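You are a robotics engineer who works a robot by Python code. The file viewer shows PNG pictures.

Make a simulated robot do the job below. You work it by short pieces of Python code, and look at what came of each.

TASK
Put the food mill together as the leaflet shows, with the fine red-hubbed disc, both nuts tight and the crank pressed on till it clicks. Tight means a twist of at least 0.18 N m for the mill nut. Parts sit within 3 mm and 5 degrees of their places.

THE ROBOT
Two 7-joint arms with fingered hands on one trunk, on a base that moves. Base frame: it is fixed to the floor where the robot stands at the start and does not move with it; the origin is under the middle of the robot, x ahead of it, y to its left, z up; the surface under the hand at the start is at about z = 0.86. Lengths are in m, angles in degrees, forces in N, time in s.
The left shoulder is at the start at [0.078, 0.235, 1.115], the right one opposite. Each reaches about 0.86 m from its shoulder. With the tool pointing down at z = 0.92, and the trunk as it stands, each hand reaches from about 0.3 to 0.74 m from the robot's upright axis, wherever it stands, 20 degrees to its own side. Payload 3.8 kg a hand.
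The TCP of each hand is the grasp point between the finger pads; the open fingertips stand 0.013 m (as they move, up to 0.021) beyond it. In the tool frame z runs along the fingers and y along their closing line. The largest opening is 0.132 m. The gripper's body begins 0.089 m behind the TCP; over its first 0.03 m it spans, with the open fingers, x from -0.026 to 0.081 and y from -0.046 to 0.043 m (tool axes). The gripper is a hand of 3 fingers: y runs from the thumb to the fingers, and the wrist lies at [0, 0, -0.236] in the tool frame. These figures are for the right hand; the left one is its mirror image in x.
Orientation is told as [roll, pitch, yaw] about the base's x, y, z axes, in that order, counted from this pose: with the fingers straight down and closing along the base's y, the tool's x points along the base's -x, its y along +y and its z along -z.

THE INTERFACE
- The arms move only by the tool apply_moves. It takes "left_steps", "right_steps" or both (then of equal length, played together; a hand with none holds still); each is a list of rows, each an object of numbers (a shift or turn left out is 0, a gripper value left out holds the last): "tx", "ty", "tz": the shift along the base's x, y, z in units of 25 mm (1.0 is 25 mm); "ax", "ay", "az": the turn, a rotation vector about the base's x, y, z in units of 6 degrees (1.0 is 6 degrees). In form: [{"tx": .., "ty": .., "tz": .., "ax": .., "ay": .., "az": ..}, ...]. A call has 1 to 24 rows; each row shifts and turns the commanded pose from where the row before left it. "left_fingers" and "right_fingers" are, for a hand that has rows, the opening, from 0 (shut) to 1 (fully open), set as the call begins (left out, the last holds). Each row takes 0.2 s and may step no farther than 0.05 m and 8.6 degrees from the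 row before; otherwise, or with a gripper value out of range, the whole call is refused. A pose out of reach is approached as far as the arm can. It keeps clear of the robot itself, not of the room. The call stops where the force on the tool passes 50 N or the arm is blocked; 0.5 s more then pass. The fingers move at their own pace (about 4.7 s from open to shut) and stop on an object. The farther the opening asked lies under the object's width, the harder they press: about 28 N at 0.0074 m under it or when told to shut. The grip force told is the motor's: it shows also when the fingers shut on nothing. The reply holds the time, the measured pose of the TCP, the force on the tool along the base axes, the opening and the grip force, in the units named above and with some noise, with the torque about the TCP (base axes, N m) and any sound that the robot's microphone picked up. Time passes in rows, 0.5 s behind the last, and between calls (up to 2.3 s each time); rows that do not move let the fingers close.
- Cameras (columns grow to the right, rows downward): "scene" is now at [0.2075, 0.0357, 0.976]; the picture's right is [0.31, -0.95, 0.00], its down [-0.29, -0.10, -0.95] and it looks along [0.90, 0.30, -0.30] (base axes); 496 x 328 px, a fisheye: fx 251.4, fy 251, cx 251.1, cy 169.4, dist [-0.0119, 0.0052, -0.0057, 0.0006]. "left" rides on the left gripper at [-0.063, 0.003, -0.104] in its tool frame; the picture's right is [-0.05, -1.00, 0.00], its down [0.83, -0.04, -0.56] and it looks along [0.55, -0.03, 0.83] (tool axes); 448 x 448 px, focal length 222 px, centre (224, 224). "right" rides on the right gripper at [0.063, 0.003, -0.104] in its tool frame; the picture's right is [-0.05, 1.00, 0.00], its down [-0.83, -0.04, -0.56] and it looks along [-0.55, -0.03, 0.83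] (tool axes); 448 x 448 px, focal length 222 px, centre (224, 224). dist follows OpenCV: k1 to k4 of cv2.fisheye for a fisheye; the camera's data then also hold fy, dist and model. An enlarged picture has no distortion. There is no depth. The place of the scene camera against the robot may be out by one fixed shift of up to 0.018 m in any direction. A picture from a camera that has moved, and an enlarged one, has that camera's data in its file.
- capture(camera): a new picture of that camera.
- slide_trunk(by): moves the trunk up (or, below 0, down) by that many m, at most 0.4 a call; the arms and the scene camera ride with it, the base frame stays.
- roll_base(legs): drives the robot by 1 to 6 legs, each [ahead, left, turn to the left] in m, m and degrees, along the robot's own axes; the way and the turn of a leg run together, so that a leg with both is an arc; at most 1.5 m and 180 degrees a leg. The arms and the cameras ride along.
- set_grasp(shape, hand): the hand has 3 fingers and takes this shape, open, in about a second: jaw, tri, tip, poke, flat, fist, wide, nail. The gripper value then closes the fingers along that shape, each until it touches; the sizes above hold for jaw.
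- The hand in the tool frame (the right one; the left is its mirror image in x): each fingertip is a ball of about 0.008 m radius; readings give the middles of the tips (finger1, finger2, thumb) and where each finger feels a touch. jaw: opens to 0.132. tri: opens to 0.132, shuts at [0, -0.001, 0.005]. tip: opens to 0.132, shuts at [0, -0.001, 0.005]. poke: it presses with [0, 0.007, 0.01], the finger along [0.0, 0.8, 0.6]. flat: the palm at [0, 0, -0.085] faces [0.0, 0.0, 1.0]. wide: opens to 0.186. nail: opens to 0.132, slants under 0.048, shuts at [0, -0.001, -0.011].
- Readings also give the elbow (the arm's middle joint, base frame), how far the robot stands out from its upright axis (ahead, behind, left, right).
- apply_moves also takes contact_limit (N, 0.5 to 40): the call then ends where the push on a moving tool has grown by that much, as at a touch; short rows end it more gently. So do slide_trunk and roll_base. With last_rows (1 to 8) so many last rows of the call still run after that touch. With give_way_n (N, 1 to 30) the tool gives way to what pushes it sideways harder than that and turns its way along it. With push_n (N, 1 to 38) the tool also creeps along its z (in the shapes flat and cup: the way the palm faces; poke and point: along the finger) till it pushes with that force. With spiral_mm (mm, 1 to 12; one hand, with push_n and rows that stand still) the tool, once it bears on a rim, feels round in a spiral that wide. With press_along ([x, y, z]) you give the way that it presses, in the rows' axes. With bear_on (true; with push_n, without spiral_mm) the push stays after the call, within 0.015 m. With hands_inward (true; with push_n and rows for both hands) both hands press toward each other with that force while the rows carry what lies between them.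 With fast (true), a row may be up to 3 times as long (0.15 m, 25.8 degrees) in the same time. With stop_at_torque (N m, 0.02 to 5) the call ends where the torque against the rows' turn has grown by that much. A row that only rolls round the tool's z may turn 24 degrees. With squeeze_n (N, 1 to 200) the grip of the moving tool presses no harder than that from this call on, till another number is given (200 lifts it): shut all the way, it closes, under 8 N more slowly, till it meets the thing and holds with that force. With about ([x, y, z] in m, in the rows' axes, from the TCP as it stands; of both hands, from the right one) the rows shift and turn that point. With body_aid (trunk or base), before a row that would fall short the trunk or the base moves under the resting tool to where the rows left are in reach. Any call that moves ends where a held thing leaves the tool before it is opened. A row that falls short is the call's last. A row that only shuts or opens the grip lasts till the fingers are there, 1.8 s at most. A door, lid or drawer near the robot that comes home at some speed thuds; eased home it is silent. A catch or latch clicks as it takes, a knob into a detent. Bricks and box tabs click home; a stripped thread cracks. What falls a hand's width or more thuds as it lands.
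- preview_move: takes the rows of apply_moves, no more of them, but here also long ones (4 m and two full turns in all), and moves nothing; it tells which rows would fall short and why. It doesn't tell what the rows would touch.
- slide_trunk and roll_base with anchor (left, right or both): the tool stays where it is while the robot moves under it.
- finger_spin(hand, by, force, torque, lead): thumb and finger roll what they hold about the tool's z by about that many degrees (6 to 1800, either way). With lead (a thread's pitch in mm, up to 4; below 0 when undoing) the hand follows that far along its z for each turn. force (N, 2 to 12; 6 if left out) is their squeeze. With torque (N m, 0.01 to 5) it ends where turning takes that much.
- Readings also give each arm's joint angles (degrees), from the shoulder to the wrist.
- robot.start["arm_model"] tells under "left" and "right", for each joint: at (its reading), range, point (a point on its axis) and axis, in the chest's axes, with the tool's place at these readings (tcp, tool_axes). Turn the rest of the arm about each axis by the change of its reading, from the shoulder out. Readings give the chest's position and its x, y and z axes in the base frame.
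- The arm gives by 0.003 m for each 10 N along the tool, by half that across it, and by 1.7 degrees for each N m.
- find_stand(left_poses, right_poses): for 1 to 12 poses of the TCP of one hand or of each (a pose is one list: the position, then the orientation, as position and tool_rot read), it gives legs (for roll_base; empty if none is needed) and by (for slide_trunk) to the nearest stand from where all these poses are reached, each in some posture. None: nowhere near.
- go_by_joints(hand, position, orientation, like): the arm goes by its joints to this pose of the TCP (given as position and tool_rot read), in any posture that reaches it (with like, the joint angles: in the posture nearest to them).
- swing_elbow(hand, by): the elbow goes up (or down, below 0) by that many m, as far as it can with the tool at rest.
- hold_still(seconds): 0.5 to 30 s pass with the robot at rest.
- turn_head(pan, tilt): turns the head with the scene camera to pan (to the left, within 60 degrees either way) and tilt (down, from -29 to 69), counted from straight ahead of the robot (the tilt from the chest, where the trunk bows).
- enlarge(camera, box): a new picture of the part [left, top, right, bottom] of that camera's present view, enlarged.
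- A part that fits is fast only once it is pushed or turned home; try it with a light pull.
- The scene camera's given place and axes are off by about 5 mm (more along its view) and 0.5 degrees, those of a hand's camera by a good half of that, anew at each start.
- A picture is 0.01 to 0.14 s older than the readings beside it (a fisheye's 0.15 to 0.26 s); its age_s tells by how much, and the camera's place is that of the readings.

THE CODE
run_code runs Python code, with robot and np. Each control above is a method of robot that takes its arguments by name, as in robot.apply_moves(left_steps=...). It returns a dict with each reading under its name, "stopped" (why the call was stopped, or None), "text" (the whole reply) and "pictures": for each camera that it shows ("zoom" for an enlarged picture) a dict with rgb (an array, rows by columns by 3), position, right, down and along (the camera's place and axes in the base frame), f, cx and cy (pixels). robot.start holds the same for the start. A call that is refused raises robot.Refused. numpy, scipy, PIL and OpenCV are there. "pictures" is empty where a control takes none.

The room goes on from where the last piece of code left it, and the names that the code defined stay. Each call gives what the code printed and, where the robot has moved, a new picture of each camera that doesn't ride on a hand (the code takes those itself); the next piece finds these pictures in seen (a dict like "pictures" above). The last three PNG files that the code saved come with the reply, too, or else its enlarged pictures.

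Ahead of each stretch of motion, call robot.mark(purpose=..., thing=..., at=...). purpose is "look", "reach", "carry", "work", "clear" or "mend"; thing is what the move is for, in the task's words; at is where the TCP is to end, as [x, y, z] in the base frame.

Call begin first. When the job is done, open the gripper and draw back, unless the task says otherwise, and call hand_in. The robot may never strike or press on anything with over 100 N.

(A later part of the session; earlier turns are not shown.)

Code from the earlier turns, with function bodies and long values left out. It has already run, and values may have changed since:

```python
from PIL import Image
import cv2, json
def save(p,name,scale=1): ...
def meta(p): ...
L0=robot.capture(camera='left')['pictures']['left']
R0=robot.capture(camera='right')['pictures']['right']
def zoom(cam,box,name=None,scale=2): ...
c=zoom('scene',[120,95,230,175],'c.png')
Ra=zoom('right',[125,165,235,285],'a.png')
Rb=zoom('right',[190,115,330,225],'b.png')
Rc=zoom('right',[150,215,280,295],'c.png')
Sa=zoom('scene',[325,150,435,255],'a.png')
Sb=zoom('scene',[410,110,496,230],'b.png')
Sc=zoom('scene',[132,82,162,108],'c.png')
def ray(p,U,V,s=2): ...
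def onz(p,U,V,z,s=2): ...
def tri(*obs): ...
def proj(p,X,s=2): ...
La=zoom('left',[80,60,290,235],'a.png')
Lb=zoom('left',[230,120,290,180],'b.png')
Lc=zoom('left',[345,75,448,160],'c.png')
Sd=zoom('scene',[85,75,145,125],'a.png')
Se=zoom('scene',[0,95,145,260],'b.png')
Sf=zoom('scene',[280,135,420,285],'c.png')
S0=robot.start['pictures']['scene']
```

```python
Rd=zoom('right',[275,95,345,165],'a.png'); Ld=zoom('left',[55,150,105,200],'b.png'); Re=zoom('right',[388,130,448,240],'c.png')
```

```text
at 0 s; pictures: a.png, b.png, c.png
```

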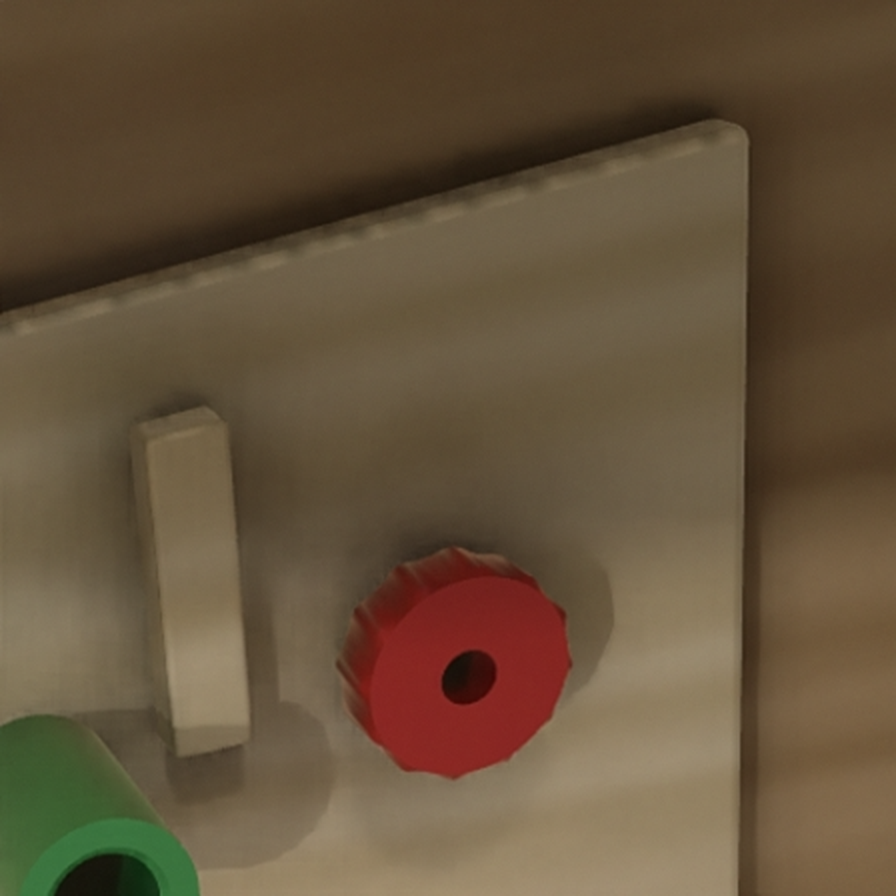

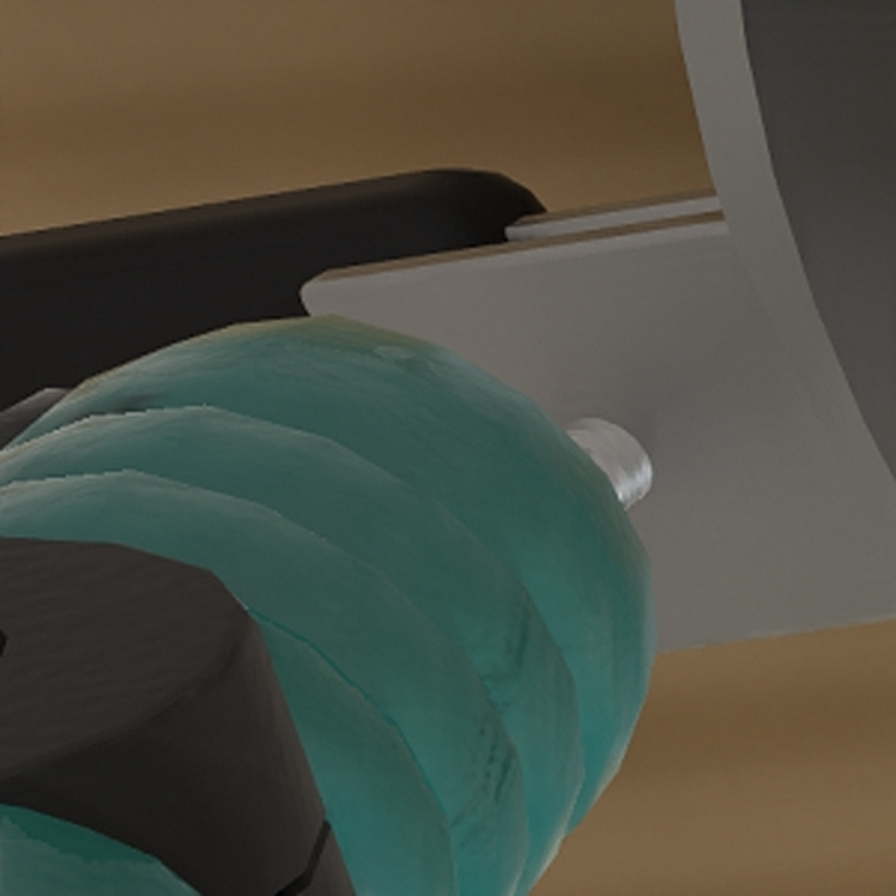

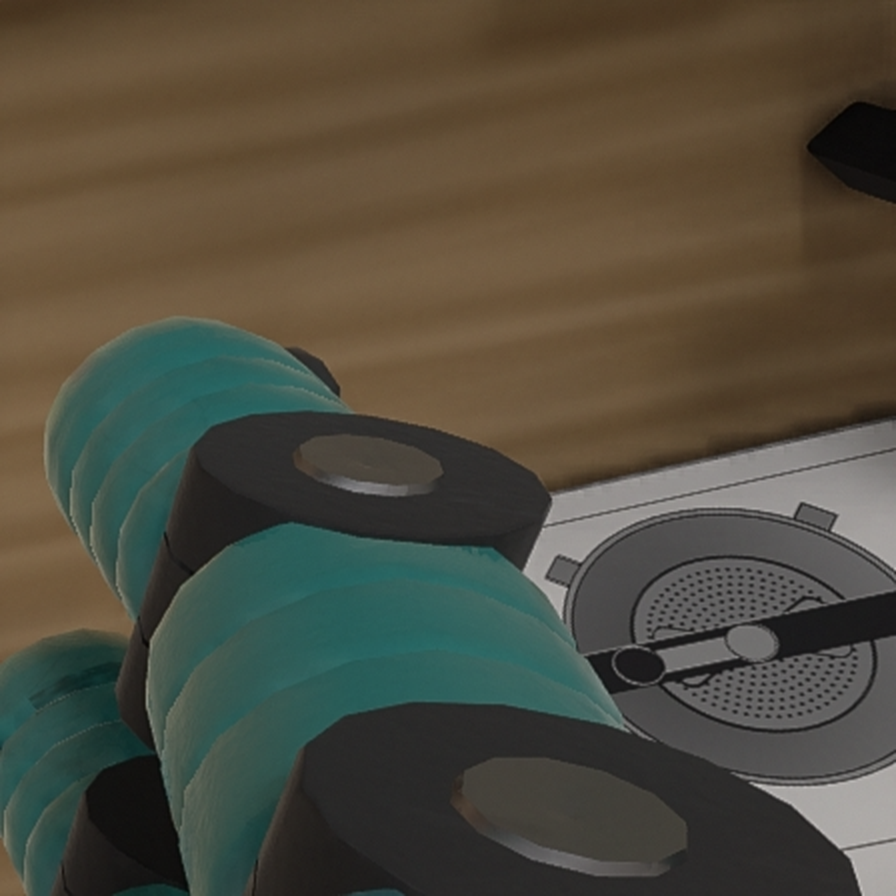

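```python
from scipy.optimize import least_squares
from scipy.spatial.transform import Rotation as Rot
OBS=[]
def ob(name,*os):
    for cam,p,U,V in os: OBS.append((name,cam,meta(p),U,V))
ob('nut1',('scene',Sa,188,445),('right',Rd,469,677),('left',Lc,442,403))
ob('sleeve',('scene',Sa,667,231),('right',Rb,597,421))
ob('nut2',('scene',Sb,515,719),('right',Rb,329,391))
ob('shaft',('scene',Sb,829,118),('right',Ra,369,830))
ob('barc',('scene',Sa,905,165),('right',Rc,454,457))
ob('bare',('scene',Sa,428,154),('right',Rc,765,395))
ob('barcorner',('scene',Sa,389,170),('right',Rc,803,356))
ob('barcorner2',('scene',Sa,347,141),('right',Rc,816,417))
ob('blackhub',('scene',Sa,126,134),('right',Rb,698,811))
ob('crankhub',('scene',Sb,183,580),('right',Rb,388,561))
ob('boardc',('scene',Sf,135,725),('right',Rd,746,128),('left',Lc,60,738))
ob('blk1',('scene',Sa,555,700),('right',Rd,227,421),('left',Lc,510,607))
ob('blk2',('scene',Sa,657,703),('right',Rd,147,440),('left',Lc,568,599))
ob('blk3',('scene',Sa,385,505),('right',Rd,249,741),('left',Lc,585,339))
ob('blk4',('scene',Sa,466,507),('right',Rd,175,757),('left',Lc,646,330))
ob('studR',('scene',Sd,459,330),('left',Lb,483,530))
ob('studRb',('scene',Sd,518,649),('left',Lb,447,449))
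ob('lug1',('scene',Sd,580,660),('left',Lb,643,598))
ob('lug2',('scene',Sd,848,643),('left',Lb,635,233))
ob('studLb',('scene',Se,131,238),('left',Ld,608,464))
ob('foot1',('scene',Se,955,437),('left',La,631,181))
ob('leafhub',('scene',c,590,556),('right',Re,751,642))
ob('leafknob',('scene',c,714,559),('right',Re,638,665))
CAL={k:np.zeros(6) for k in ('scene','left','right')}; CAL['shift']=np.zeros(3)
def corr(cam,p,cal=None):
    cal=cal or CAL
    q=dict(p); R=np.stack([p['right'],p['down'],p['along']],1)
    u,_,vt=np.linalg.svd(R); R=u@vt
    q['position']=np.array(p['position'])+R@cal[cam][:3]+(cal['shift'] if cam=='scene' else 0)
    R2=R@Rot.from_rotvec(cal[cam][3:]).as_matrix()
    q['right'],q['down'],q['along']=R2.T
    return q
CONS=[]  # functions of P -> residual (in sigma)
CONS.append(lambda P:[(P['nut1'][2]-P['nut2'][2])/3e-4,(P['barc'][2]-P['bare'][2])/3e-4,(P['studRb'][2]-P['studLb'][2])/5e-4,(P['lug1'][2]-P['lug2'][2])/2e-4,(P['blk1'][2]-P['blk3'][2])/3e-4,(P['barcorner'][2]-P['bare'][2])/3e-4])
def BA(verbose=True):
    global CAL,P
    names=sorted({o[0] for o in OBS})
    X0=[tri(*[(corr(c_,p),U,V) for n,c_,p,U,V in OBS if n==nm])[0] for nm in names]
    def unpack(x):
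        cal={'scene':x[0:6],'left':x[6:12],'right':x[12:18],'shift':x[18:21]}
        return cal,{n:x[21+3*i:24+3*i] for i,n in enumerate(names)}
    def res(x):
        cal,P=unpack(x); r=[]
        for n,c_,p,U,V in OBS:
            q=corr(c_,p,cal); o,d=ray(q,U,V); v=P[n]-o; dist=np.linalg.norm(v)
            r+=list(np.cross(v,d)/np.hypot(0.0002,dist*1.0/p['f']))
        r+=list(cal['scene'][:3]/[.003,.003,.005])+list(cal['scene'][3:]/np.radians(.35))
        for k in('left','right'): r+=list(cal[k][:3]/[.0016,.0016,.003])+list(cal[k][3:]/np.radians(.2))
        r+=list(cal['shift']/.008)
        for f in CONS: r+=list(f(P))
        return np.array(r)
    x0=np.concatenate([CAL['scene'],CAL['left'],CAL['right'],CAL['shift']]+X0)
    s=least_squares(res,x0,x_scale=1e-3); CAL,P=unpack(s.x)
    sd=np.sqrt(np.diag(np.linalg.inv(s.jac.T@s.jac))); cs,ps=unpack(sd)
    if verbose:
        print('cost',s.cost,len(s.fun))
        for k in('scene','left','right'): print(k,CAL[k][:3]*1e3,np.degrees(CAL[k][3:]),'sd',cs[k][:3]*1e3)
        print('shift',CAL['shift']*1e3)
        for n in names: print(n,P[n],np.round(ps[n]*1e3,1),[round(float(np.linalg.norm(s.fun[3*i:3*i+3])),1) for i,o in enumerate(OBS) if o[0]==n])
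BA()
```

```text
cost 8.345430042645402 183
scene [-0.6874  0.8345  3.1214] [-0.0438  0.0748  0.3813] sd [2.8146 2.8285 4.2633]
left [0.0495 0.3917 3.0959] [-0.0533 -0.09    0.1598] sd [1.5554 1.4446 2.0861]
right [-0.1286  1.0139 -1.1627] [-0.1228  0.1    -0.1475] sd [1.5636 1.4408 2.024 ]
shift [ 3.9909  6.4651 -8.0771]
barc [ 0.6299 -0.1492  0.8727] [3.4 2.3 3.3] [0.2, 0.1]
barcorner [ 0.5934 -0.037   0.8726] [3.  1.7 3.3] [0.5, 0.2]
barcorner2 [ 0.6185 -0.0319  0.8728] [3.2 1.7 3.4] [0.5, 0.6]
bare [ 0.609  -0.0481  0.8727] [3.1 1.8 3.3] [0.5, 0.4]
blackhub [0.5475 0.0227 0.8874] [2.6 1.5 3.1] [0.5, 0.7]
blk1 [ 0.3644 -0.0101  0.8775] [1.6 1.5 2.9] [0.7, 1.0, 0.5]
blk2 [ 0.3662 -0.0193  0.8777] [1.6 1.5 2.9] [0.1, 0.1, 0.1]
blk3 [ 0.4037 -0.0023  0.8775] [1.7 1.5 2.9] [0.5, 0.4, 0.2]
blk4 [ 0.4054 -0.0115  0.8775] [1.7 1.5 3. ] [0.3, 0.3, 0.5]
boardc [0.337  0.051  0.8676] [1.6 1.4 3. ] [0.6, 0.7, 0.1]
crankhub [ 0.4594 -0.0744  0.8855] [2.  1.7 3. ] [0.7, 0.8]
foot1 [0.4145 0.2491 0.8892] [1.8 1.9 3.1] [0.1, 0.1]
leafhub [0.5091 0.2469 0.9031] [2.4 2.2 3.1] [0.1, 0.1]
leafknob [0.514  0.2246 0.9028] [2.4 2.  3.1] [0.0, 0.0]
lug1 [0.3446 0.1927 0.9591] [1.5 1.5 2.6] [0.1, 0.1]
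lug2 [0.3717 0.1979 0.9591] [1.5 1.5 2.6] [0.5, 0.5]
nut1 [0.3946 0.0216 0.8862] [1.6 1.4 2.9] [0.3, 0.2, 0.2]
nut2 [ 0.4103 -0.0909  0.8862] [1.8 1.8 2.9] [0.2, 0.1]
shaft [ 0.5938 -0.23    0.9621] [3.3 2.9 2.9] [0.5, 0.3]
sleeve [ 0.4122 -0.0278  0.9122] [1.7 1.5 2.8] [0.3, 0.4]
studLb [0.3139 0.4143 0.9593] [1.8 3.  2.6] [0.6, 0.2]
studR [0.3552 0.2099 0.9796] [1.5 1.5 2.5] [0.0, 0.0]
studRb [0.3552 0.2098 0.9593] [1.5 1.5 2.6] [0.6, 0.6]
at 0 s; pictures: none, as the robot has not moved
```

```python
def fitcirc(p,pts,z):
    X=np.array([onz(p,U,V,z)[:2] for U,V in pts])
    A=np.c_[2*X,np.ones(len(X))]; s=np.linalg.lstsq(A,(X**2).sum(1),rcond=None)[0]
    r=np.sqrt(s[2]+s[0]**2+s[1]**2); return s[:2],round(r,4),round(float(np.std(np.linalg.norm(X-s[:2],axis=1))),5)
la=corr('left',La); ra=corr('right',Ra); rb=corr('right',Rb); sb=corr('scene',Sb); sa=corr('scene',Sa)
print('rim in',fitcirc(la,[(340,146),(67,410),(701,490),(430,772)],0.9593))
for z in (0.885,0.89,0.895,0.9):
    print(z,'ledge in',fitcirc(la,[(415,286),(287,420),(576,448),(448,581)],z),'out',fitcirc(la,[(410,260),(262,418),(599,448),(450,603)],z))
print('disc',fitcirc(ra,[(290,90),(102,250),(537,310),(350,470)],0.870))
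for z in (0.884,0.887,0.89): print('hub',z,fitcirc(ra,[(306,293),(272,320),(342,327),(310,354)],z), onz(ra,307,322,z))
print('nut',fitcirc(rb,[(329,343),(281,391),(378,391),(329,437)],0.8862))
print('sleeve',fitcirc(rb,[(600,376),(552,424),(644,417),(594,465)],0.9122),fitcirc(rb,[(599,395),(569,423),(625,419),(595,447)],0.9122))
print('crank',fitcirc(rb,[(390,524),(348,561),(430,561),(388,600)],0.8855))
def zat(p,U,V,xy):
    o,d=ray(p,U,V); t=((np.array(xy)-o[:2])@d[:2])/(d[:2]@d[:2]); X=o+t*d
    n=np.array([-d[1],d[0]]);n/=np.linalg.norm(n)
    return round(X[2],4),round(float((X[:2]-np.array(xy))@n),4)
for uv in [(829,118),(800,124),(858,124),(768,163),(855,163),(676,402),(755,402),(648,410),(772,416),(740,443),(780,445),(750,533),(986,500),(800,379)]: print(uv,zat(sb,*uv,P['shaft'][:2]))
print('knob',tri((sb,625,420),(rb,184,657)))
sd_=corr('scene',Sd)
for uv in [(459,330),(411,358),(517,358),(467,645),(568,645),(441,520),(544,516)]: print(uv,zat(sd_,*uv,P['studR'][:2]))
r0=robot.start
print(r0['text'])
```

```text
rim in (array([0.3347, 0.3118]), np.float64(0.0857), 0.00015)
0.885 ledge in (array([0.3341, 0.3123]), np.float64(0.0491), 2e-05) out (array([0.3333, 0.3125]), np.float64(0.0572), 0.00011)
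0.89 ledge in (array([0.3354, 0.3114]), np.float64(0.0484), 2e-05) out (array([0.3347, 0.3117]), np.float64(0.0563), 0.00011)
0.895 ledge in (array([0.3368, 0.3106]), np.float64(0.0476), 2e-05) out (array([0.336 , 0.3108]), np.float64(0.0555), 0.00011)
0.9 ledge in (array([0.3382, 0.3097]), np.float64(0.0469), 2e-05) out (array([0.3374, 0.3099]), np.float64(0.0546), 0.0001)
disc (array([ 0.4927, -0.2421]), np.float64(0.0557), 7e-05)
hub 0.884 (array([ 0.4936, -0.2429]), np.float64(0.0088), 9e-05) [ 0.4931 -0.2428  0.884 ]
hub 0.887 (array([ 0.4919, -0.2418]), np.float64(0.0088), 9e-05) [ 0.4914 -0.2417  0.887 ]
hub 0.89 (array([ 0.4903, -0.2408]), np.float64(0.0087), 8e-05) [ 0.4898 -0.2407  0.89  ]
nut (array([ 0.4102, -0.0907]), np.float64(0.0124), 0.00012)
sleeve (array([ 0.4124, -0.0273]), np.float64(0.0111), 1e-05) (array([ 0.4124, -0.0275]), np.float64(0.0066), 0.00013)
crank (array([ 0.4596, -0.0745]), np.float64(0.0114), 4e-05)
(829, 118) (np.float64(0.9622), 0.0004)
(800, 124) (np.float64(0.9609), 0.0039)
(858, 124) (np.float64(0.9609), -0.0037)
(768, 163) (np.float64(0.9524), 0.0061)
(855, 163) (np.float64(0.9527), -0.0054)
(676, 402) (np.float64(0.8968), 0.0056)
(755, 402) (np.float64(0.8989), -0.0054)
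(648, 410) (np.float64(0.8942), 0.0092)
(772, 416) (np.float64(0.8962), -0.0085)
(740, 443) (np.float64(0.8891), -0.0058)
(780, 445) (np.float64(0.8898), -0.0112)
(750, 533) (np.float64(0.8685), -0.0123)
(986, 500) (np.float64(0.8843), -0.0393)
(800, 379) (np.float64(0.9052), -0.0101)
knob (array([ 0.47  , -0.1314,  0.9163]), [0.4, 0.4])
(459, 330) (np.float64(0.9796), -0.0)
(411, 358) (np.float64(0.9778), 0.003)
(517, 358) (np.float64(0.978), -0.003)
(467, 645) (np.float64(0.9596), 0.003)
(568, 645) (np.float64(0.9594), -0.0029)
(441, 520) (np.float64(0.9677), 0.0031)
(544, 516) (np.float64(0.9679), -0.0029)
t: 0.0
left_position: [0.3613, 0.2497, 1.1157]
left_tool_rot: [0.0, 0.0, 0.0]
left_force: [0.4, 1.0, -0.3]
left_wrist_torque: [-0.03, 0.01, -0.01]
left_gripper_width: 0.1319
left_finger_force: 0.1
left_shape: jaw
left_fingertips: [[-0.0118, 0.0737, 0.0064], [0.0122, 0.0735, 0.0053], [-0.0006, -0.0749, 0.0038]]
left_joint angles: [112.7, 84.8, -43.4, 118.2, -56.3, 115.2, -19.0]
left_elbow: [0.2526, 0.4891, 1.2105]
right_position: [0.353, -0.1178, 1.1447]
right_tool_rot: [0.1, 0.0, -0.1]
right_force: [0.6, 0.8, 0.3]
right_wrist_torque: [0.01, -0.02, 0.01]
right_gripper_width: 0.132
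right_finger_force: 0.1
right_shape: jaw
right_fingertips: [[0.0123, 0.0743, 0.0047], [-0.0115, 0.0737, 0.0052], [-0.0003, -0.0755, 0.0041]]
right_joint angles: [125.0, 60.1, -47.2, 111.9, 124.5, -115.2, 2.7]
right_elbow: [0.3398, -0.3799, 1.2386]
trunk travel left (down, up): [-0.404, 0.077]
robot x, y, heading: [-0.0005, 0.0042, -0.2]
stands out: [0.449, 0.28, 0.56, 0.453]
chest position: [0.0326, -0.0008, 1.106]
chest axes: [[0.9188, 0.0, -0.3947], [0.0, 1.0, 0.0], [0.3947, 0.0, 0.9188]]
head pan, tilt: [18.3, 17.6]
at 0 s; pictures: none, as the robot has not moved
```

```python
l0=corr('left',L0); r0c=corr('right',R0); s0=corr('scene',S0)
print('table edge',[onz(l0,U,V,0.858) for U,V in [(210,433),(500,396),(890,345)]],[onz(r0c,U,V,0.858) for U,V in [(76,286),(890,42),(297,603),(680,538)]])
print('table left',[onz(l0,U,V,0.858) for U,V in [(0,252),(52,330)]])
print('floor wall',[onz(l0,U,V,0.0) for U,V in [(375,455),(400,530)]])
print('feet',[onz(r0c,U,V,0.03) for U,V in [(447,45),(548,38)]])
print('handle',[onz(l0,U,V,0.95) for U,V in [(30,345),(165,322)]])
print('leaflet foot',[onz(l0,U,V,0.858) for U,V in [(0,125),(560,3)]], onz(s0,242,172,0.858,1))
MC=np.array([0.3346,0.312]); SR=P['studR'][:2].copy(); SL=P['studLb'][:2].copy()
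for yaw in (11.5,45,101.5,-78.5):
    poses=[[0.492,-0.242,0.89,0,0,yaw],[0.594,-0.23,0.95,0,0,yaw],[0.63,-0.149,0.885,0,0,yaw],[0.63,-0.149,1.02,0,0,yaw],[*MC,0.91,0,0,yaw],[*MC,1.06,0,0,yaw],[*SR,1.0,0,0,yaw],[*SL,1.0,0,0,yaw]]
    for ps in (poses,poses[:-1]):
        f=robot.find_stand(right_poses=[[float(v) for v in q] for q in ps]); print(yaw,len(ps),f)
```

```text
table edge [array([0.1894, 0.4698, 0.858 ]), array([0.2426, 0.1982, 0.858 ]), array([ 0.307 , -0.1248,  0.858 ])] [array([ 0.3706, -0.4344,  0.858 ]), array([0.2463, 0.1802, 0.858 ]), array([ 0.7998, -0.3484,  0.858 ]), array([0.7008, 0.1514, 0.858 ])]
table left [array([0.344 , 0.5881, 0.858 ]), array([0.2845, 0.5757, 0.858 ])]
floor wall [array([-0.4301,  0.4553,  0.    ]), array([-0.7698,  0.3754,  0.    ])]
feet [array([ 0.1119, -0.1045,  0.03  ]), array([0.1115, 0.102 , 0.03  ])]
handle [array([0.3097, 0.5116, 0.95  ]), array([0.3289, 0.4224, 0.95  ])]
leaflet foot [array([0.4235, 0.5486, 0.858 ]), array([0.4991, 0.1928, 0.858 ])] [0.5213 0.1579 0.858 ]
11.5 8 {'stopped': None, 'text': 'legs: [[0.075, 0.15, 0.0], [0.0, 0.0, 15.0]]\nby: 0.0', 'legs': [[0.075, 0.15, 0.0], [0.0, 0.0, 15.0]], 'by': 0.0, 'pictures': {}}
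11.5 7 {'stopped': None, 'text': 'legs: [[0.075, 0.15, 0.0]]\nby: 0.0', 'legs': [[0.075, 0.15, 0.0]], 'by': 0.0, 'pictures': {}}
45 8 {'stopped': None, 'text': 'legs: [[0.075, 0.15, 0.0], [0.0, 0.0, 15.0]]\nby: 0.0', 'legs': [[0.075, 0.15, 0.0], [0.0, 0.0, 15.0]], 'by': 0.0, 'pictures': {}}
45 7 {'stopped': None, 'text': 'legs: [[0.075, 0.15, 0.0]]\nby: 0.0', 'legs': [[0.075, 0.15, 0.0]], 'by': 0.0, 'pictures': {}}
101.5 8 {'stopped': None, 'text': 'legs: [[0.075, 0.15, 0.0], [0.0, 0.0, 15.0]]\nby: 0.0', 'legs': [[0.075, 0.15, 0.0], [0.0, 0.0, 15.0]], 'by': 0.0, 'pictures': {}}
101.5 7 {'stopped': None, 'text': 'legs: [[0.075, 0.15, 0.0]]\nby: 0.0', 'legs': [[0.075, 0.15, 0.0]], 'by': 0.0, 'pictures': {}}
-78.5 8 {'stopped': None, 'text': 'legs: [[0.075, 0.15, 0.0], [0.0, 0.0, 15.0]]\nby: 0.0', 'legs': [[0.075, 0.15, 0.0], [0.0, 0.0, 15.0]], 'by': 0.0, 'pictures': {}}
-78.5 7 {'stopped': None, 'text': 'legs: [[0.075, 0.15, 0.0]]\nby: 0.0', 'legs': [[0.075, 0.15, 0.0]], 'by': 0.0, 'pictures': {}}
at 0 s; pictures: scene
```

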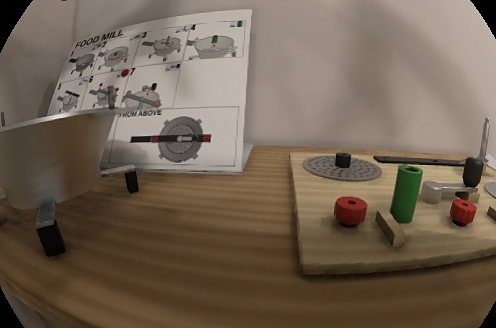

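```python
TH=np.radians(11.3); Uax=np.array([np.cos(TH),np.sin(TH),0]); Vax=np.array([-np.sin(TH),np.cos(TH),0])
def uv(X): X=np.array(X); return np.array([X[:2]@Uax[:2],X[:2]@Vax[:2]]+([X[2]] if len(X)>2 else []))
print('right side floor',[uv(onz(r0c,U,V,0.0)) for U,V in [(105,435),(0,258),(0,0),(0,535)]])
o,d=ray(s0,82,37,1); t=(0.73-o@Uax)/(d@Uax); print('corner',uv(o+t*d))
for yaw in (11.3,-30,101.3,-78.7):
    poses=[[0.492,-0.242,0.89,0,0,yaw],[0.594,-0.23,0.95,0,0,yaw],[0.594,-0.23,1.02,0,0,yaw],[0.63,-0.149,0.885,0,0,yaw],[0.63,-0.149,1.02,0,0,yaw],[*MC,0.91,0,0,yaw],[*MC,1.08,0,0,yaw],[*SR,1.0,0,0,yaw],[*SL,1.0,0,0,yaw],[0.41,-0.09,0.89,0,0,yaw]]
    f=robot.find_stand(left_poses=[[float(v) for v in q] for q in poses]); print(yaw,f['text'])
pv=robot.preview_move(left_steps=[{'tx':2,'ty':-10,'tz':-4}]); print(pv)
print(seen['scene']['position'])
```

```text
right side floor [array([ 0.7451, -1.4607,  0.    ]), array([ 0.2033, -1.3643,  0.    ]), array([-0.2015, -0.9804,  0.    ]), array([ 1.0411, -2.1587,  0.    ])]
corner [0.73   0.5087 1.1539]
11.3 legs: [[0.075, -0.15, 0.0], [0.0, 0.0, -15.0]]
by: 0.0
-30 legs: [[0.075, -0.15, 0.0], [0.0, 0.0, -15.0]]
by: 0.0
101.3 legs: [[0.075, -0.15, 0.0], [0.0, 0.0, -15.0]]
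by: 0.0
-78.7 legs: [[0.075, -0.15, 0.0], [0.0, 0.0, -15.0]]
by: 0.0
{'stopped': None, 'text': 'every row is in reach\nleft fingertips at the last pose, as now bent (base frame): [[0.424, 0.074, 1.011], [0.4, 0.074, 1.011], [0.412, -0.075, 1.012]]', 'every row is in reach': '', 'left fingertips at the last pose, as now bent (base frame)': [[0.424, 0.074, 1.011], [0.4, 0.074, 1.011], [0.412, -0.075, 1.012]], 'pictures': {}}
[0.2075 0.0357 0.976 ]
at 0 s; pictures: scene
```

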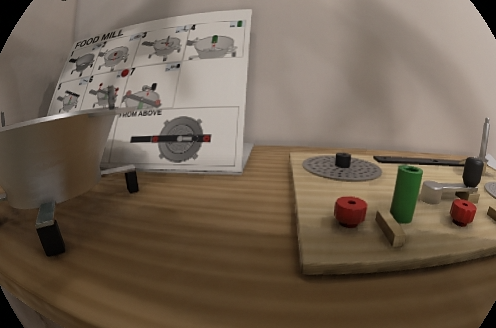

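```python
AM=robot.start['arm_model']
R_DOWN=np.diag([-1.,1,-1])
def Rtool(rpy): return Rot.from_euler('xyz',rpy,degrees=True).as_matrix()@R_DOWN
def fk(side,q):
    m=AM[side]; R=np.eye(3); t=np.zeros(3); pts=[]
    for i in range(7):
        a=np.array(m['axis'][i]);a=a/np.linalg.norm(a); p=np.array(m['point'][i])
        pts.append(R@p+t)
        Ri=Rot.from_rotvec(a*np.radians(q[i]-m['at'][i])).as_matrix()
        t=R@(p-Ri@p)+t; R=R@Ri
    return R@np.array(m['tcp'])+t, R@np.array(m['tool_axes']).T, pts
CH_R=np.array(robot.start['chest axes']).T; CH_P=np.array(robot.start['chest position'])
def chest(st):
    Rz=Rot.from_euler('z',st[2],degrees=True).as_matrix()
    return Rz@CH_R, Rz@CH_P+[st[0],st[1],st[3]]
def ik(side,st,pos,rpy,q0=None):
    R,t=chest(st); pt=R.T@(np.array(pos)-t); Rt=R.T@Rtool(rpy)
    rg=np.array(AM[side]['range']); mid=rg.mean(1); half=(rg[:,1]-rg[:,0])/2
    q0=np.clip(np.array(AM[side]['at'] if q0 is None else q0),rg[:,0]+1,rg[:,1]-1)
    def res(q):
        p,Rr,_=fk(side,q)
        return np.r_[(p-pt)*1000,Rot.from_matrix(Rr@Rt.T).as_rotvec()*300,0.5*((q-mid)/half)**6]
    s=least_squares(res,q0,bounds=(rg[:,0],rg[:,1]),max_nfev=60)
    return s.x,np.linalg.norm(s.fun[:6]),R@fk(side,s.x)[2][3]+t
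print(CH_R@fk('left',AM['left']['at'])[0]+CH_P)
tg=[('disc',[0.492,-0.242,0.89],11),('shaft',[0.594,-0.23,0.95],11),('shaftup',[0.594,-0.23,1.01],11),('bar',[0.63,-0.149,0.885],-79),('barB',[0.63,-0.149,0.885],101),('mc',[*MC,0.91],11),('mcup',[*MC,1.07],11),('SL',[*SL,1.01],11),('nut1',[0.395,0.02,0.89],11),('mid',[0.42,0.1,1.07],11)]
for st in [(0.05,-0.2,0,0),(0.06,-0.22,0,0.05),(0.07,-0.17,-10,0.0)]:
    print(st,uv(st[:2]))
    for n,p_,y in tg:
        q,e,el=ik('left',st,p_,[0,0,y]); print('  ',n,np.round(q),round(e,1),uv(el))
```

```text
[0.3621 0.2489 1.1166]
(0.05, -0.2, 0, 0) [ 0.0098 -0.2059]
   disc [125.  35. -91.  97. -77.  75.   7.] 0.0 [ 0.4433 -0.0427  1.1951]
   shaft [128.  32. -90.  71. -70.  84. -15.] 0.0 [ 0.4365 -0.0612  1.2074]
   shaftup [136.  32. -95.  67. -61.  87. -19.] 0.0 [ 0.4196 -0.0671  1.2504]
   bar [ 115.   40.  -85.   73.  -81.   83. -111.] 0.0 [ 0.4548 -0.0037  1.1505]
   barB [117.  40. -87.  73. -79.  82.  68.] 0.0 [ 0.454  -0.0047  1.1572]
   mc [ 91. 135. -85. 123. -73.  70. -71.] 0.0 [0.1124 0.3061 1.2385]
   mcup [ 93. 136. -59. 112. -60.  98. -74.] 0.0 [0.1016 0.2997 1.2502]
   SL [ 97. 138. -79. 100. -68.  90. -92.] 0.0 [0.0927 0.3062 1.2335]
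   nut1 [ 89.  84. -58. 140. -85.  88.  -1.] 0.0 [0.3592 0.2395 1.1349]
   mid [137. 100. -85. 122. -60. 100. -26.] 0.0 [0.2845 0.2671 1.2381]
(0.06, -0.22, 0, 0.05) [ 0.0157 -0.2275]
   disc [119.  36. -92. 102. -84.  73.  10.] 0.0 [ 0.4578 -0.0477  1.211 ]
   shaft [125.  35. -94.  79. -72.  78. -12.] 0.0 [ 0.4504 -0.0612  1.2419]
   shaftup [129.  36. -90.  77. -70.  84. -13.] 0.0 [ 0.444  -0.0586  1.2669]
   bar [ 114.   42.  -92.   78.  -80.   75. -110.] 0.0 [ 0.4615 -0.0085  1.1932]
   barB [114.  42. -92.  78. -80.  75.  70.] 0.0 [ 0.4616 -0.0081  1.1924]
   mc [ 78. 133. -86. 121. -73.  57. -75.] 0.0 [0.1367 0.2787 1.3019]
   mcup [102. 138. -74. 115. -67.  94. -76.] 0.0 [0.0954 0.2871 1.2763]
   SL [ 94. 138. -87. 100. -67.  80. -97.] 0.0 [0.0992 0.2832 1.2871]
   nut1 [ 67.  82. -46. 141. -96.  90.  -4.] 0.0 [0.344  0.2375 1.1305]
   mid [124. 105. -80. 128. -65.  95. -28.] 0.0 [0.2695 0.2643 1.2683]
(0.07, -0.17, -10, 0.0) [ 0.0353 -0.1804]
   disc [124.  43. -91. 107. -78.  75.  19.] 0.0 [ 0.5015 -0.051   1.1981]
   shaft [129.  44. -94.  86. -69.  80.  -3.] 0.0 [ 0.4938 -0.0486  1.2252]
   shaftup [131.  44. -87.  82. -68.  89.  -4.] 0.0 [ 0.4885 -0.0469  1.2403]
   bar [114.  53. -86.  89. -81.  81. -99.] 0.0 [0.514  0.0171 1.1626]
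   barB [119.  53. -94.  89. -76.  77.  80.] 0.0 [0.5104 0.0126 1.1834]
   mc [ 86. 147. -90. 129. -71.  66. -71.] 29.9 [0.1609 0.2933 1.2639]
   mcup [121. 147. -72. 119. -65. 115. -65.] 15.2 [0.1535 0.3239 1.1775]
   SL [128. 147. -89. 100. -82. 115. -88.] 42.8 [0.1625 0.3287 1.1507]
   nut1 [ 53.  68. -13. 144. -86. 115.  10.] 23.1 [0.4313 0.2064 1.0015]
   mid [ 63. 127. -12. 130. -47.  91. -27.] 0.0 [0.2785 0.2712 1.2787]
at 0 s; pictures: none, as the robot has not moved
```

```python
for (u_,v_,h,dz) in [(0.0,-0.25,11.3,0),(0.01,-0.27,11.3,0.04),(0.0,-0.24,6,0.0)]:
    xy=u_*Uax+v_*Vax; st=(xy[0],xy[1],h,dz)
    print(st)
    for n,p_,y in tg:
        q,e,el=ik('left',st,p_,[0,0,y]); print('  ',n,np.round(q),round(e,1),uv(el))
for p_ in ([0.3,-0.36,1.08],[0.3,-0.4,1.0],[0.33,-0.3,1.1]):
    q,e,el=ik('right',(0,0,0,0),p_,[0,0,0]); print(p_,np.round(q),round(e,1),el)
```

```text
(np.float64(0.04898653606062943), np.float64(-0.24515366463665325), 11.3, 0)
   disc [126.  28. -91.  91. -75.  76.  -3.] 0.0 [ 0.3926 -0.0452  1.1929]
   shaft [131.  21. -94.  60. -65.  83. -27.] 0.0 [ 0.3814 -0.0879  1.2101]
   shaftup [138.  21. -96.  56. -58.  87. -30.] 0.0 [ 0.3668 -0.0964  1.2455]
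   bar [ 122.   27.  -93.   59.  -72.   80. -125.] 0.0 [ 0.3983 -0.0426  1.1635]
   barB [120.  27. -89.  59. -76.  82.  56.] 0.0 [ 0.3996 -0.04    1.1548]
   mc [ 62. 117. -50. 109. -71.  73. -75.] 0.0 [0.1039 0.287  1.2227]
   mcup [ 59. 118. -23.  97. -63. 100. -77.] 0.0 [0.1001 0.2792 1.2408]
   SL [ 68. 118. -47.  85. -66.  91. -97.] 0.0 [0.0964 0.2848 1.2299]
   nut1 [110.  78. -83. 130. -84.  79. -14.] 0.0 [0.2919 0.2195 1.178 ]
   mid [141.  88. -93. 111. -62.  96. -38.] 0.0 [0.2295 0.2318 1.2616]
(np.float64(0.06271160553094592), np.float64(-0.26280649636516035), 11.3, 0.04)
   disc [121.  30. -92.  97. -81.  73.   0.] 0.0 [ 0.4086 -0.047   1.2072]
   shaft [127.  25. -94.  70. -69.  79. -22.] 0.0 [ 0.4007 -0.0802  1.2338]
   shaftup [134.  26. -94.  67. -64.  83. -25.] 0.0 [ 0.3899 -0.0829  1.2696]
   bar [ 117.   30.  -92.   66.  -77.   77. -122.] 0.0 [ 0.4117 -0.036   1.1816]
   barB [112.  30. -83.  66. -85.  82.  59.] 0.0 [ 0.4127 -0.0305  1.1588]
   mc [ 69. 116. -65. 109. -73.  67. -78.] 0.0 [0.1121 0.2705 1.2546]
   mcup [ 66. 122. -39. 101. -63.  91. -82.] 0.0 [0.0912 0.2566 1.2889]
   SL [  70.  119.  -58.   85.  -66.   84. -100.] 0.0 [0.1012 0.2662 1.2677]
   nut1 [100.  80. -80. 133. -91.  78. -15.] 0.0 [0.2892 0.2161 1.1898]
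   mid [126.  92. -82. 117. -67.  95. -38.] 0.0 [0.2295 0.233  1.2683]
(np.float64(0.047027074618204254), np.float64(-0.23534751805118712), 6, 0.0)
   disc [125.  33. -91.  95. -76.  75.   1.] 0.0 [ 0.4134 -0.0433  1.1944]
   shaft [127.  28. -88.  67. -72.  86. -20.] 0.0 [ 0.4084 -0.0724  1.1987]
   shaftup [137.  28. -96.  63. -60.  86. -25.] 0.0 [ 0.3886 -0.0826  1.2506]
   bar [ 119.   35.  -90.   67.  -76.   81. -119.] 0.0 [ 0.4208 -0.025   1.1604]
   barB [119.  35. -91.  67. -76.  81.  61.] 0.0 [ 0.4205 -0.0254  1.1622]
   mc [ 58. 128. -56. 113. -64.  64. -79.] 0.0 [0.1161 0.2694 1.2646]
   mcup [ 70. 130. -42. 102. -58.  94. -80.] 0.0 [0.0934 0.2664 1.2714]
   SL [ 78. 127. -64.  90. -63.  87. -98.] 0.0 [0.097  0.2798 1.2475]
   nut1 [102.  83. -74. 135. -84.  82. -11.] 0.0 [0.3098 0.2274 1.1645]
   mid [138.  95. -89. 115. -62.  99. -34.] 0.0 [0.2467 0.2433 1.2472]
[0.3, -0.36, 1.08] [ 73. 128. -24. 126. 131. -95. -54.] 0.0 [ 0.0481 -0.5147  1.2714]
[0.3, -0.4, 1.0] [ -32.   96.   76.  127.  111. -101.  -51.] 0.0 [ 0.0568 -0.56    1.1682]
[0.33, -0.3, 1.1] [ 141.  103.  -81.  126.  126. -106.  -33.] 0.0 [ 0.1582 -0.5246  1.2392]
at 0 s; pictures: none, as the robot has not moved
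```

```python
ST=robot.start
def show(r,side='left'):
    global ST
    ST=r
    keys=[side+'_position',side+'_tool_rot',side+'_force',side+'_wrist_torque',side+'_gripper_width',side+'_finger_force']
    other='right' if side=='left' else 'left'
    for ln in r['text'].split('\n'):
        if ln.startswith(other+'_') or ln.startswith(('chest axes','stands out','trunk travel','head pan','robot x',side+'_shape')): continue
        print(ln)
    print('--')
    return r
robot.mark(purpose='reach',thing='fine red-hubbed disc',at=[0.492,-0.242,0.89])
r=robot.roll_base(legs=[[0.034,-0.2476,11.3]]); ST=r; print(r['text'])
L1=robot.capture(camera='left')['pictures']['left']; R1=robot.capture(camera='right')['pictures']['right']
save(L1,'l.png',2); save(R1,'r.png',2)
```

```text
t: 2.9
left_position: [0.363, 0.0746, 1.1164]
left_tool_rot: [-0.1, -0.1, 11.3]
left_force: [-0.1, 0.1, -0.4]
left_wrist_torque: [-0.03, -0.03, -0.03]
left_gripper_width: 0.1319
left_finger_force: 0.0
left_shape: jaw
left_fingertips: [[-0.0118, 0.0737, 0.0064], [0.0122, 0.0735, 0.0053], [-0.0006, -0.0749, 0.0038]]
left_joint angles: [112.7, 84.7, -43.4, 118.2, -56.3, 115.2, -19.0]
left_elbow: [0.206, 0.2888, 1.2086]
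right_position: [0.4256, -0.2866, 1.1438]
right_tool_rot: [0.1, 0.0, 11.3]
right_force: [-0.6, 0.5, 0.0]
right_wrist_torque: [-0.01, -0.03, -0.02]
right_gripper_width: 0.132
right_finger_force: 0.1
right_shape: jaw
right_fingertips: [[0.0123, 0.0743, 0.0047], [-0.0115, 0.0737, 0.0052], [-0.0003, -0.0755, 0.0041]]
right_joint angles: [124.9, 60.1, -47.1, 111.9, 124.5, -115.2, 2.6]
right_elbow: [0.4668, -0.5478, 1.2372]
trunk travel left (down, up): [-0.404, 0.077]
robot x, y, heading: [0.0546, -0.2412, 11.3]
stands out: [0.449, 0.28, 0.562, 0.452]
chest position: [0.0894, -0.2344, 1.1047]
chest axes: [[0.901, 0.1805, -0.3946], [-0.1968, 0.9804, -0.0009], [0.3867, 0.0784, 0.9189]]
head pan, tilt: [18.3, 17.6]
at 3 s; pictures: scene, l.png, r.png
```

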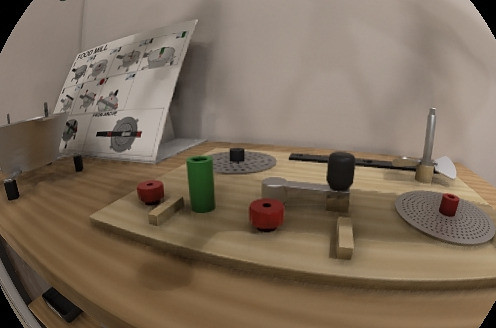

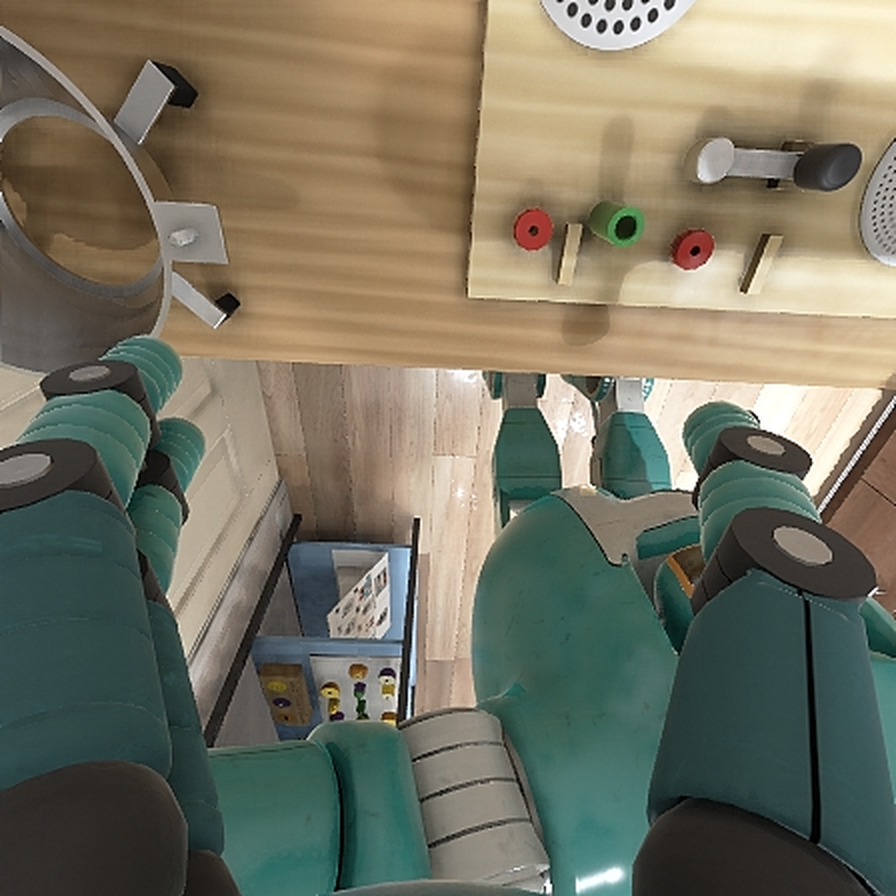

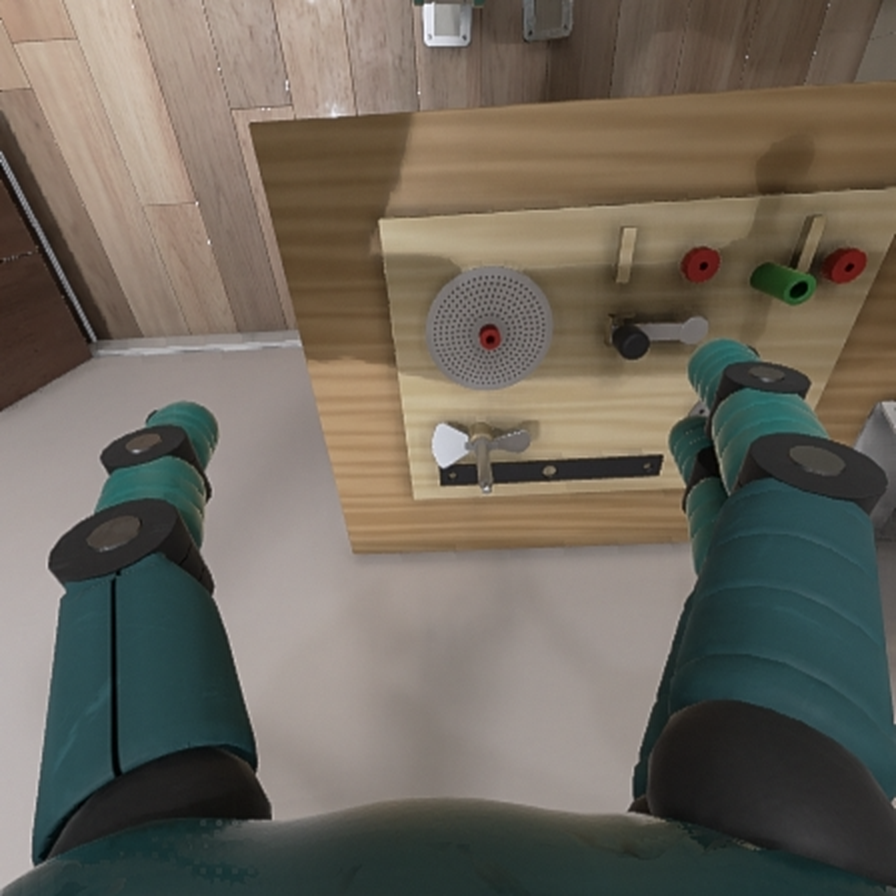

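```python
from scipy import ndimage as ndi
from scipy.optimize import minimize
def cap(cam): return robot.capture(camera=cam)['pictures'][cam]
def zoomat(cam,full,X,half=None,size=None):
    q=corr(cam,full); u,v=proj(q,X,1); H,W=full['rgb'].shape[:2]
    if half is None:
        dist=np.linalg.norm(np.array(X)-q['position']); half=max(20,size*full['f']/dist*0.75)
    half=min(half,H/2)
    l=np.clip(u-half,0,W-2*half); t=np.clip(v-half,0,H-2*half)
    return zoom(cam,[l,t,l+2*half,t+2*half])
def circ(X,r,n=72,a0=0,a1=360):
    a=np.radians(np.linspace(a0,a1,n,endpoint=(a1-a0<360))); return np.array(X)+r*np.c_[np.cos(a),np.sin(a),0*a]
def fitring(cam,p,X,rs,search=0.004,arc=(0,360),freeR=False):
    q=corr(cam,p); im=ndi.gaussian_filter(np.log(np.asarray(p['rgb'],float)+12),(1,1,0))
    X=np.array(X,float); px=abs((X-q['position'])@q['along'])/p['f']; e=1.3*px
    rs=np.atleast_1d(rs)
    def samp(Y):
        w=proj(q,Y,1)-0.5
        return np.stack([ndi.map_coordinates(im[...,k],[w[:,1],w[:,0]],order=1,mode='nearest') for k in range(3)],1)
    def sc(d):
        c_=X+[d[0],d[1],0]; k=1+(d[2]/rs.max() if len(d)>2 else 0)
        return -sum(np.sqrt(np.linalg.norm(samp(circ(c_,r*k+e,72,*arc))-samp(circ(c_,r*k-e,72,*arc)),axis=1)).mean() for r in rs)
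    g=np.arange(-search,search+1e-9,max(px*1.2,search/18))
    best=min(((sc((a,b)),a,b) for a in g for b in g))
    x0=np.array(list(best[1:])+([0] if freeR else []))
    s=minimize(sc,x0,method='Nelder-Mead',options=dict(xatol=1e-6,fatol=1e-6,initial_simplex=np.vstack([x0,x0+np.eye(len(x0))*px])))
    c_=X+[s.x[0],s.x[1],0]; k=1+(s.x[2]/rs.max() if freeR else 0)
    return c_,proj(q,c_),rs*k
def draw(cam,p,curves,s=2,pts=()):
    q=corr(cam,p); im=cv2.resize(np.ascontiguousarray(p['rgb']).astype(np.uint8),None,fx=s,fy=s,interpolation=cv2.INTER_CUBIC)
    for cv_ in curves:
        for w in np.atleast_2d(proj(q,cv_,s)):
            if abs(w).max()<1e4: cv2.circle(im,(int(round((w[0]-.5)*16)),int(round((w[1]-.5)*16))),12,(255,255,0),-1,cv2.LINE_AA,4)
    for X in pts:
        w=proj(q,X,s); cv2.drawMarker(im,(int(w[0]),int(w[1])),(0,255,255),cv2.MARKER_CROSS,12,1)
    return im
def mosaic(ims,name,n=4,sz=330):
    ims=[cv2.resize(i,(sz,sz),interpolation=cv2.INTER_AREA) for i in ims]
    n=min(n,len(ims))
    while len(ims)%n: ims.append(np.zeros((sz,sz,3),np.uint8))
    Image.fromarray(np.vstack([np.hstack(ims[i:i+n]) for i in range(0,len(ims),n)])).save(name)
RAD={'nut1':[0.0031,0.012],'nut2':[0.0031,0.012],'sleeve':[0.0111],'crankhub':[0.0112],'hub':[0.0088],'disc':[0.0555],'barc':[0.0075],'bare':[0.0047],'bare2':[0.0047],'shaft':[0.0026],'studR':[0.0021],'studL':[0.0021],'rim':[0.0857],'ledge':[0.0485]}
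GUESS={'hub':[0.4922,-0.242,0.886],'disc':[0.4925,-0.242,0.870],'bare2':2*P['barc']-P['bare'],'rim':[*MC,0.9593],'ledge':[*MC,0.888],'studL':[*SL,0.9796]}
def meas(cam,full,names,search=0.004):
    out=[];ims=[]
    for n in names:
        X=P[n] if n in P else np.array(GUESS[n])
        p=zoomat(cam,full,X,size=2*max(RAD[n])+0.012)
        c_,w,rs=fitring(cam,p,X,RAD[n],search,freeR=True)
        print(cam,n,c_,np.round((c_-X)[:2]*1e3,1),rs)
        im=draw(cam,p,[circ(c_,r,36) for r in rs],1,[c_]); cv2.putText(im,cam+' '+n,(5,25),0,0.9,(255,255,255),2); ims.append(im)
        out.append((n,cam,meta(p),w[0],w[1]))
    return out,ims
o1,i1=meas('left',L1,['nut1','nut2','sleeve','crankhub','studR'])
o2,i2=meas('right',R1,['nut1','nut2','sleeve','crankhub','hub','disc','barc','bare','bare2','shaft'])
mosaic(i1+i2,'a.png')
S1=cap('scene')
Sg=zoom('scene',[385,95,496,250],'b.png'); Sh=zoom('scene',[125,140,295,245],'c.png')
```

```text
left nut1 [0.3933 0.0221 0.8862] [-1.2  0.4] [0.0032 0.0123]
left nut2 [ 0.4087 -0.0912  0.8862] [-1.5 -0.3] [0.0032 0.0123]
left sleeve [ 0.4114 -0.0278  0.9122] [-0.8 -0. ] [0.0112]
left crankhub [ 0.4582 -0.0757  0.8855] [-1.3 -1.3] [0.0113]
left studR [0.3539 0.2118 0.9796] [-1.3  1.9] [0.0021]
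right nut1 [0.3935 0.0232 0.8862] [-1.1  1.6] [0.0032 0.0122]
right nut2 [ 0.4093 -0.089   0.8862] [-1.   1.9] [0.0032 0.0122]
right sleeve [ 0.4116 -0.0257  0.9122] [-0.6  2.1] [0.0111]
right crankhub [ 0.4594 -0.0729  0.8855] [0.  1.5] [0.0113]
right hub [ 0.4915 -0.2402  0.886 ] [-0.7  1.8] [0.009]
right disc [ 0.4916 -0.2402  0.87  ] [-0.9  1.8] [0.0557]
right barc [ 0.6297 -0.147   0.8727] [-0.2  2.2] [0.008]
right bare [ 0.6082 -0.0461  0.8727] [-0.8  2. ] [0.0052]
right bare2 [ 0.651  -0.2484  0.8727] [0.3 1.9] [0.0048]
right shaft [ 0.5907 -0.2293  0.9621] [-3.1  0.7] [0.0012]
at 3 s; pictures: a.png, b.png, c.png
```

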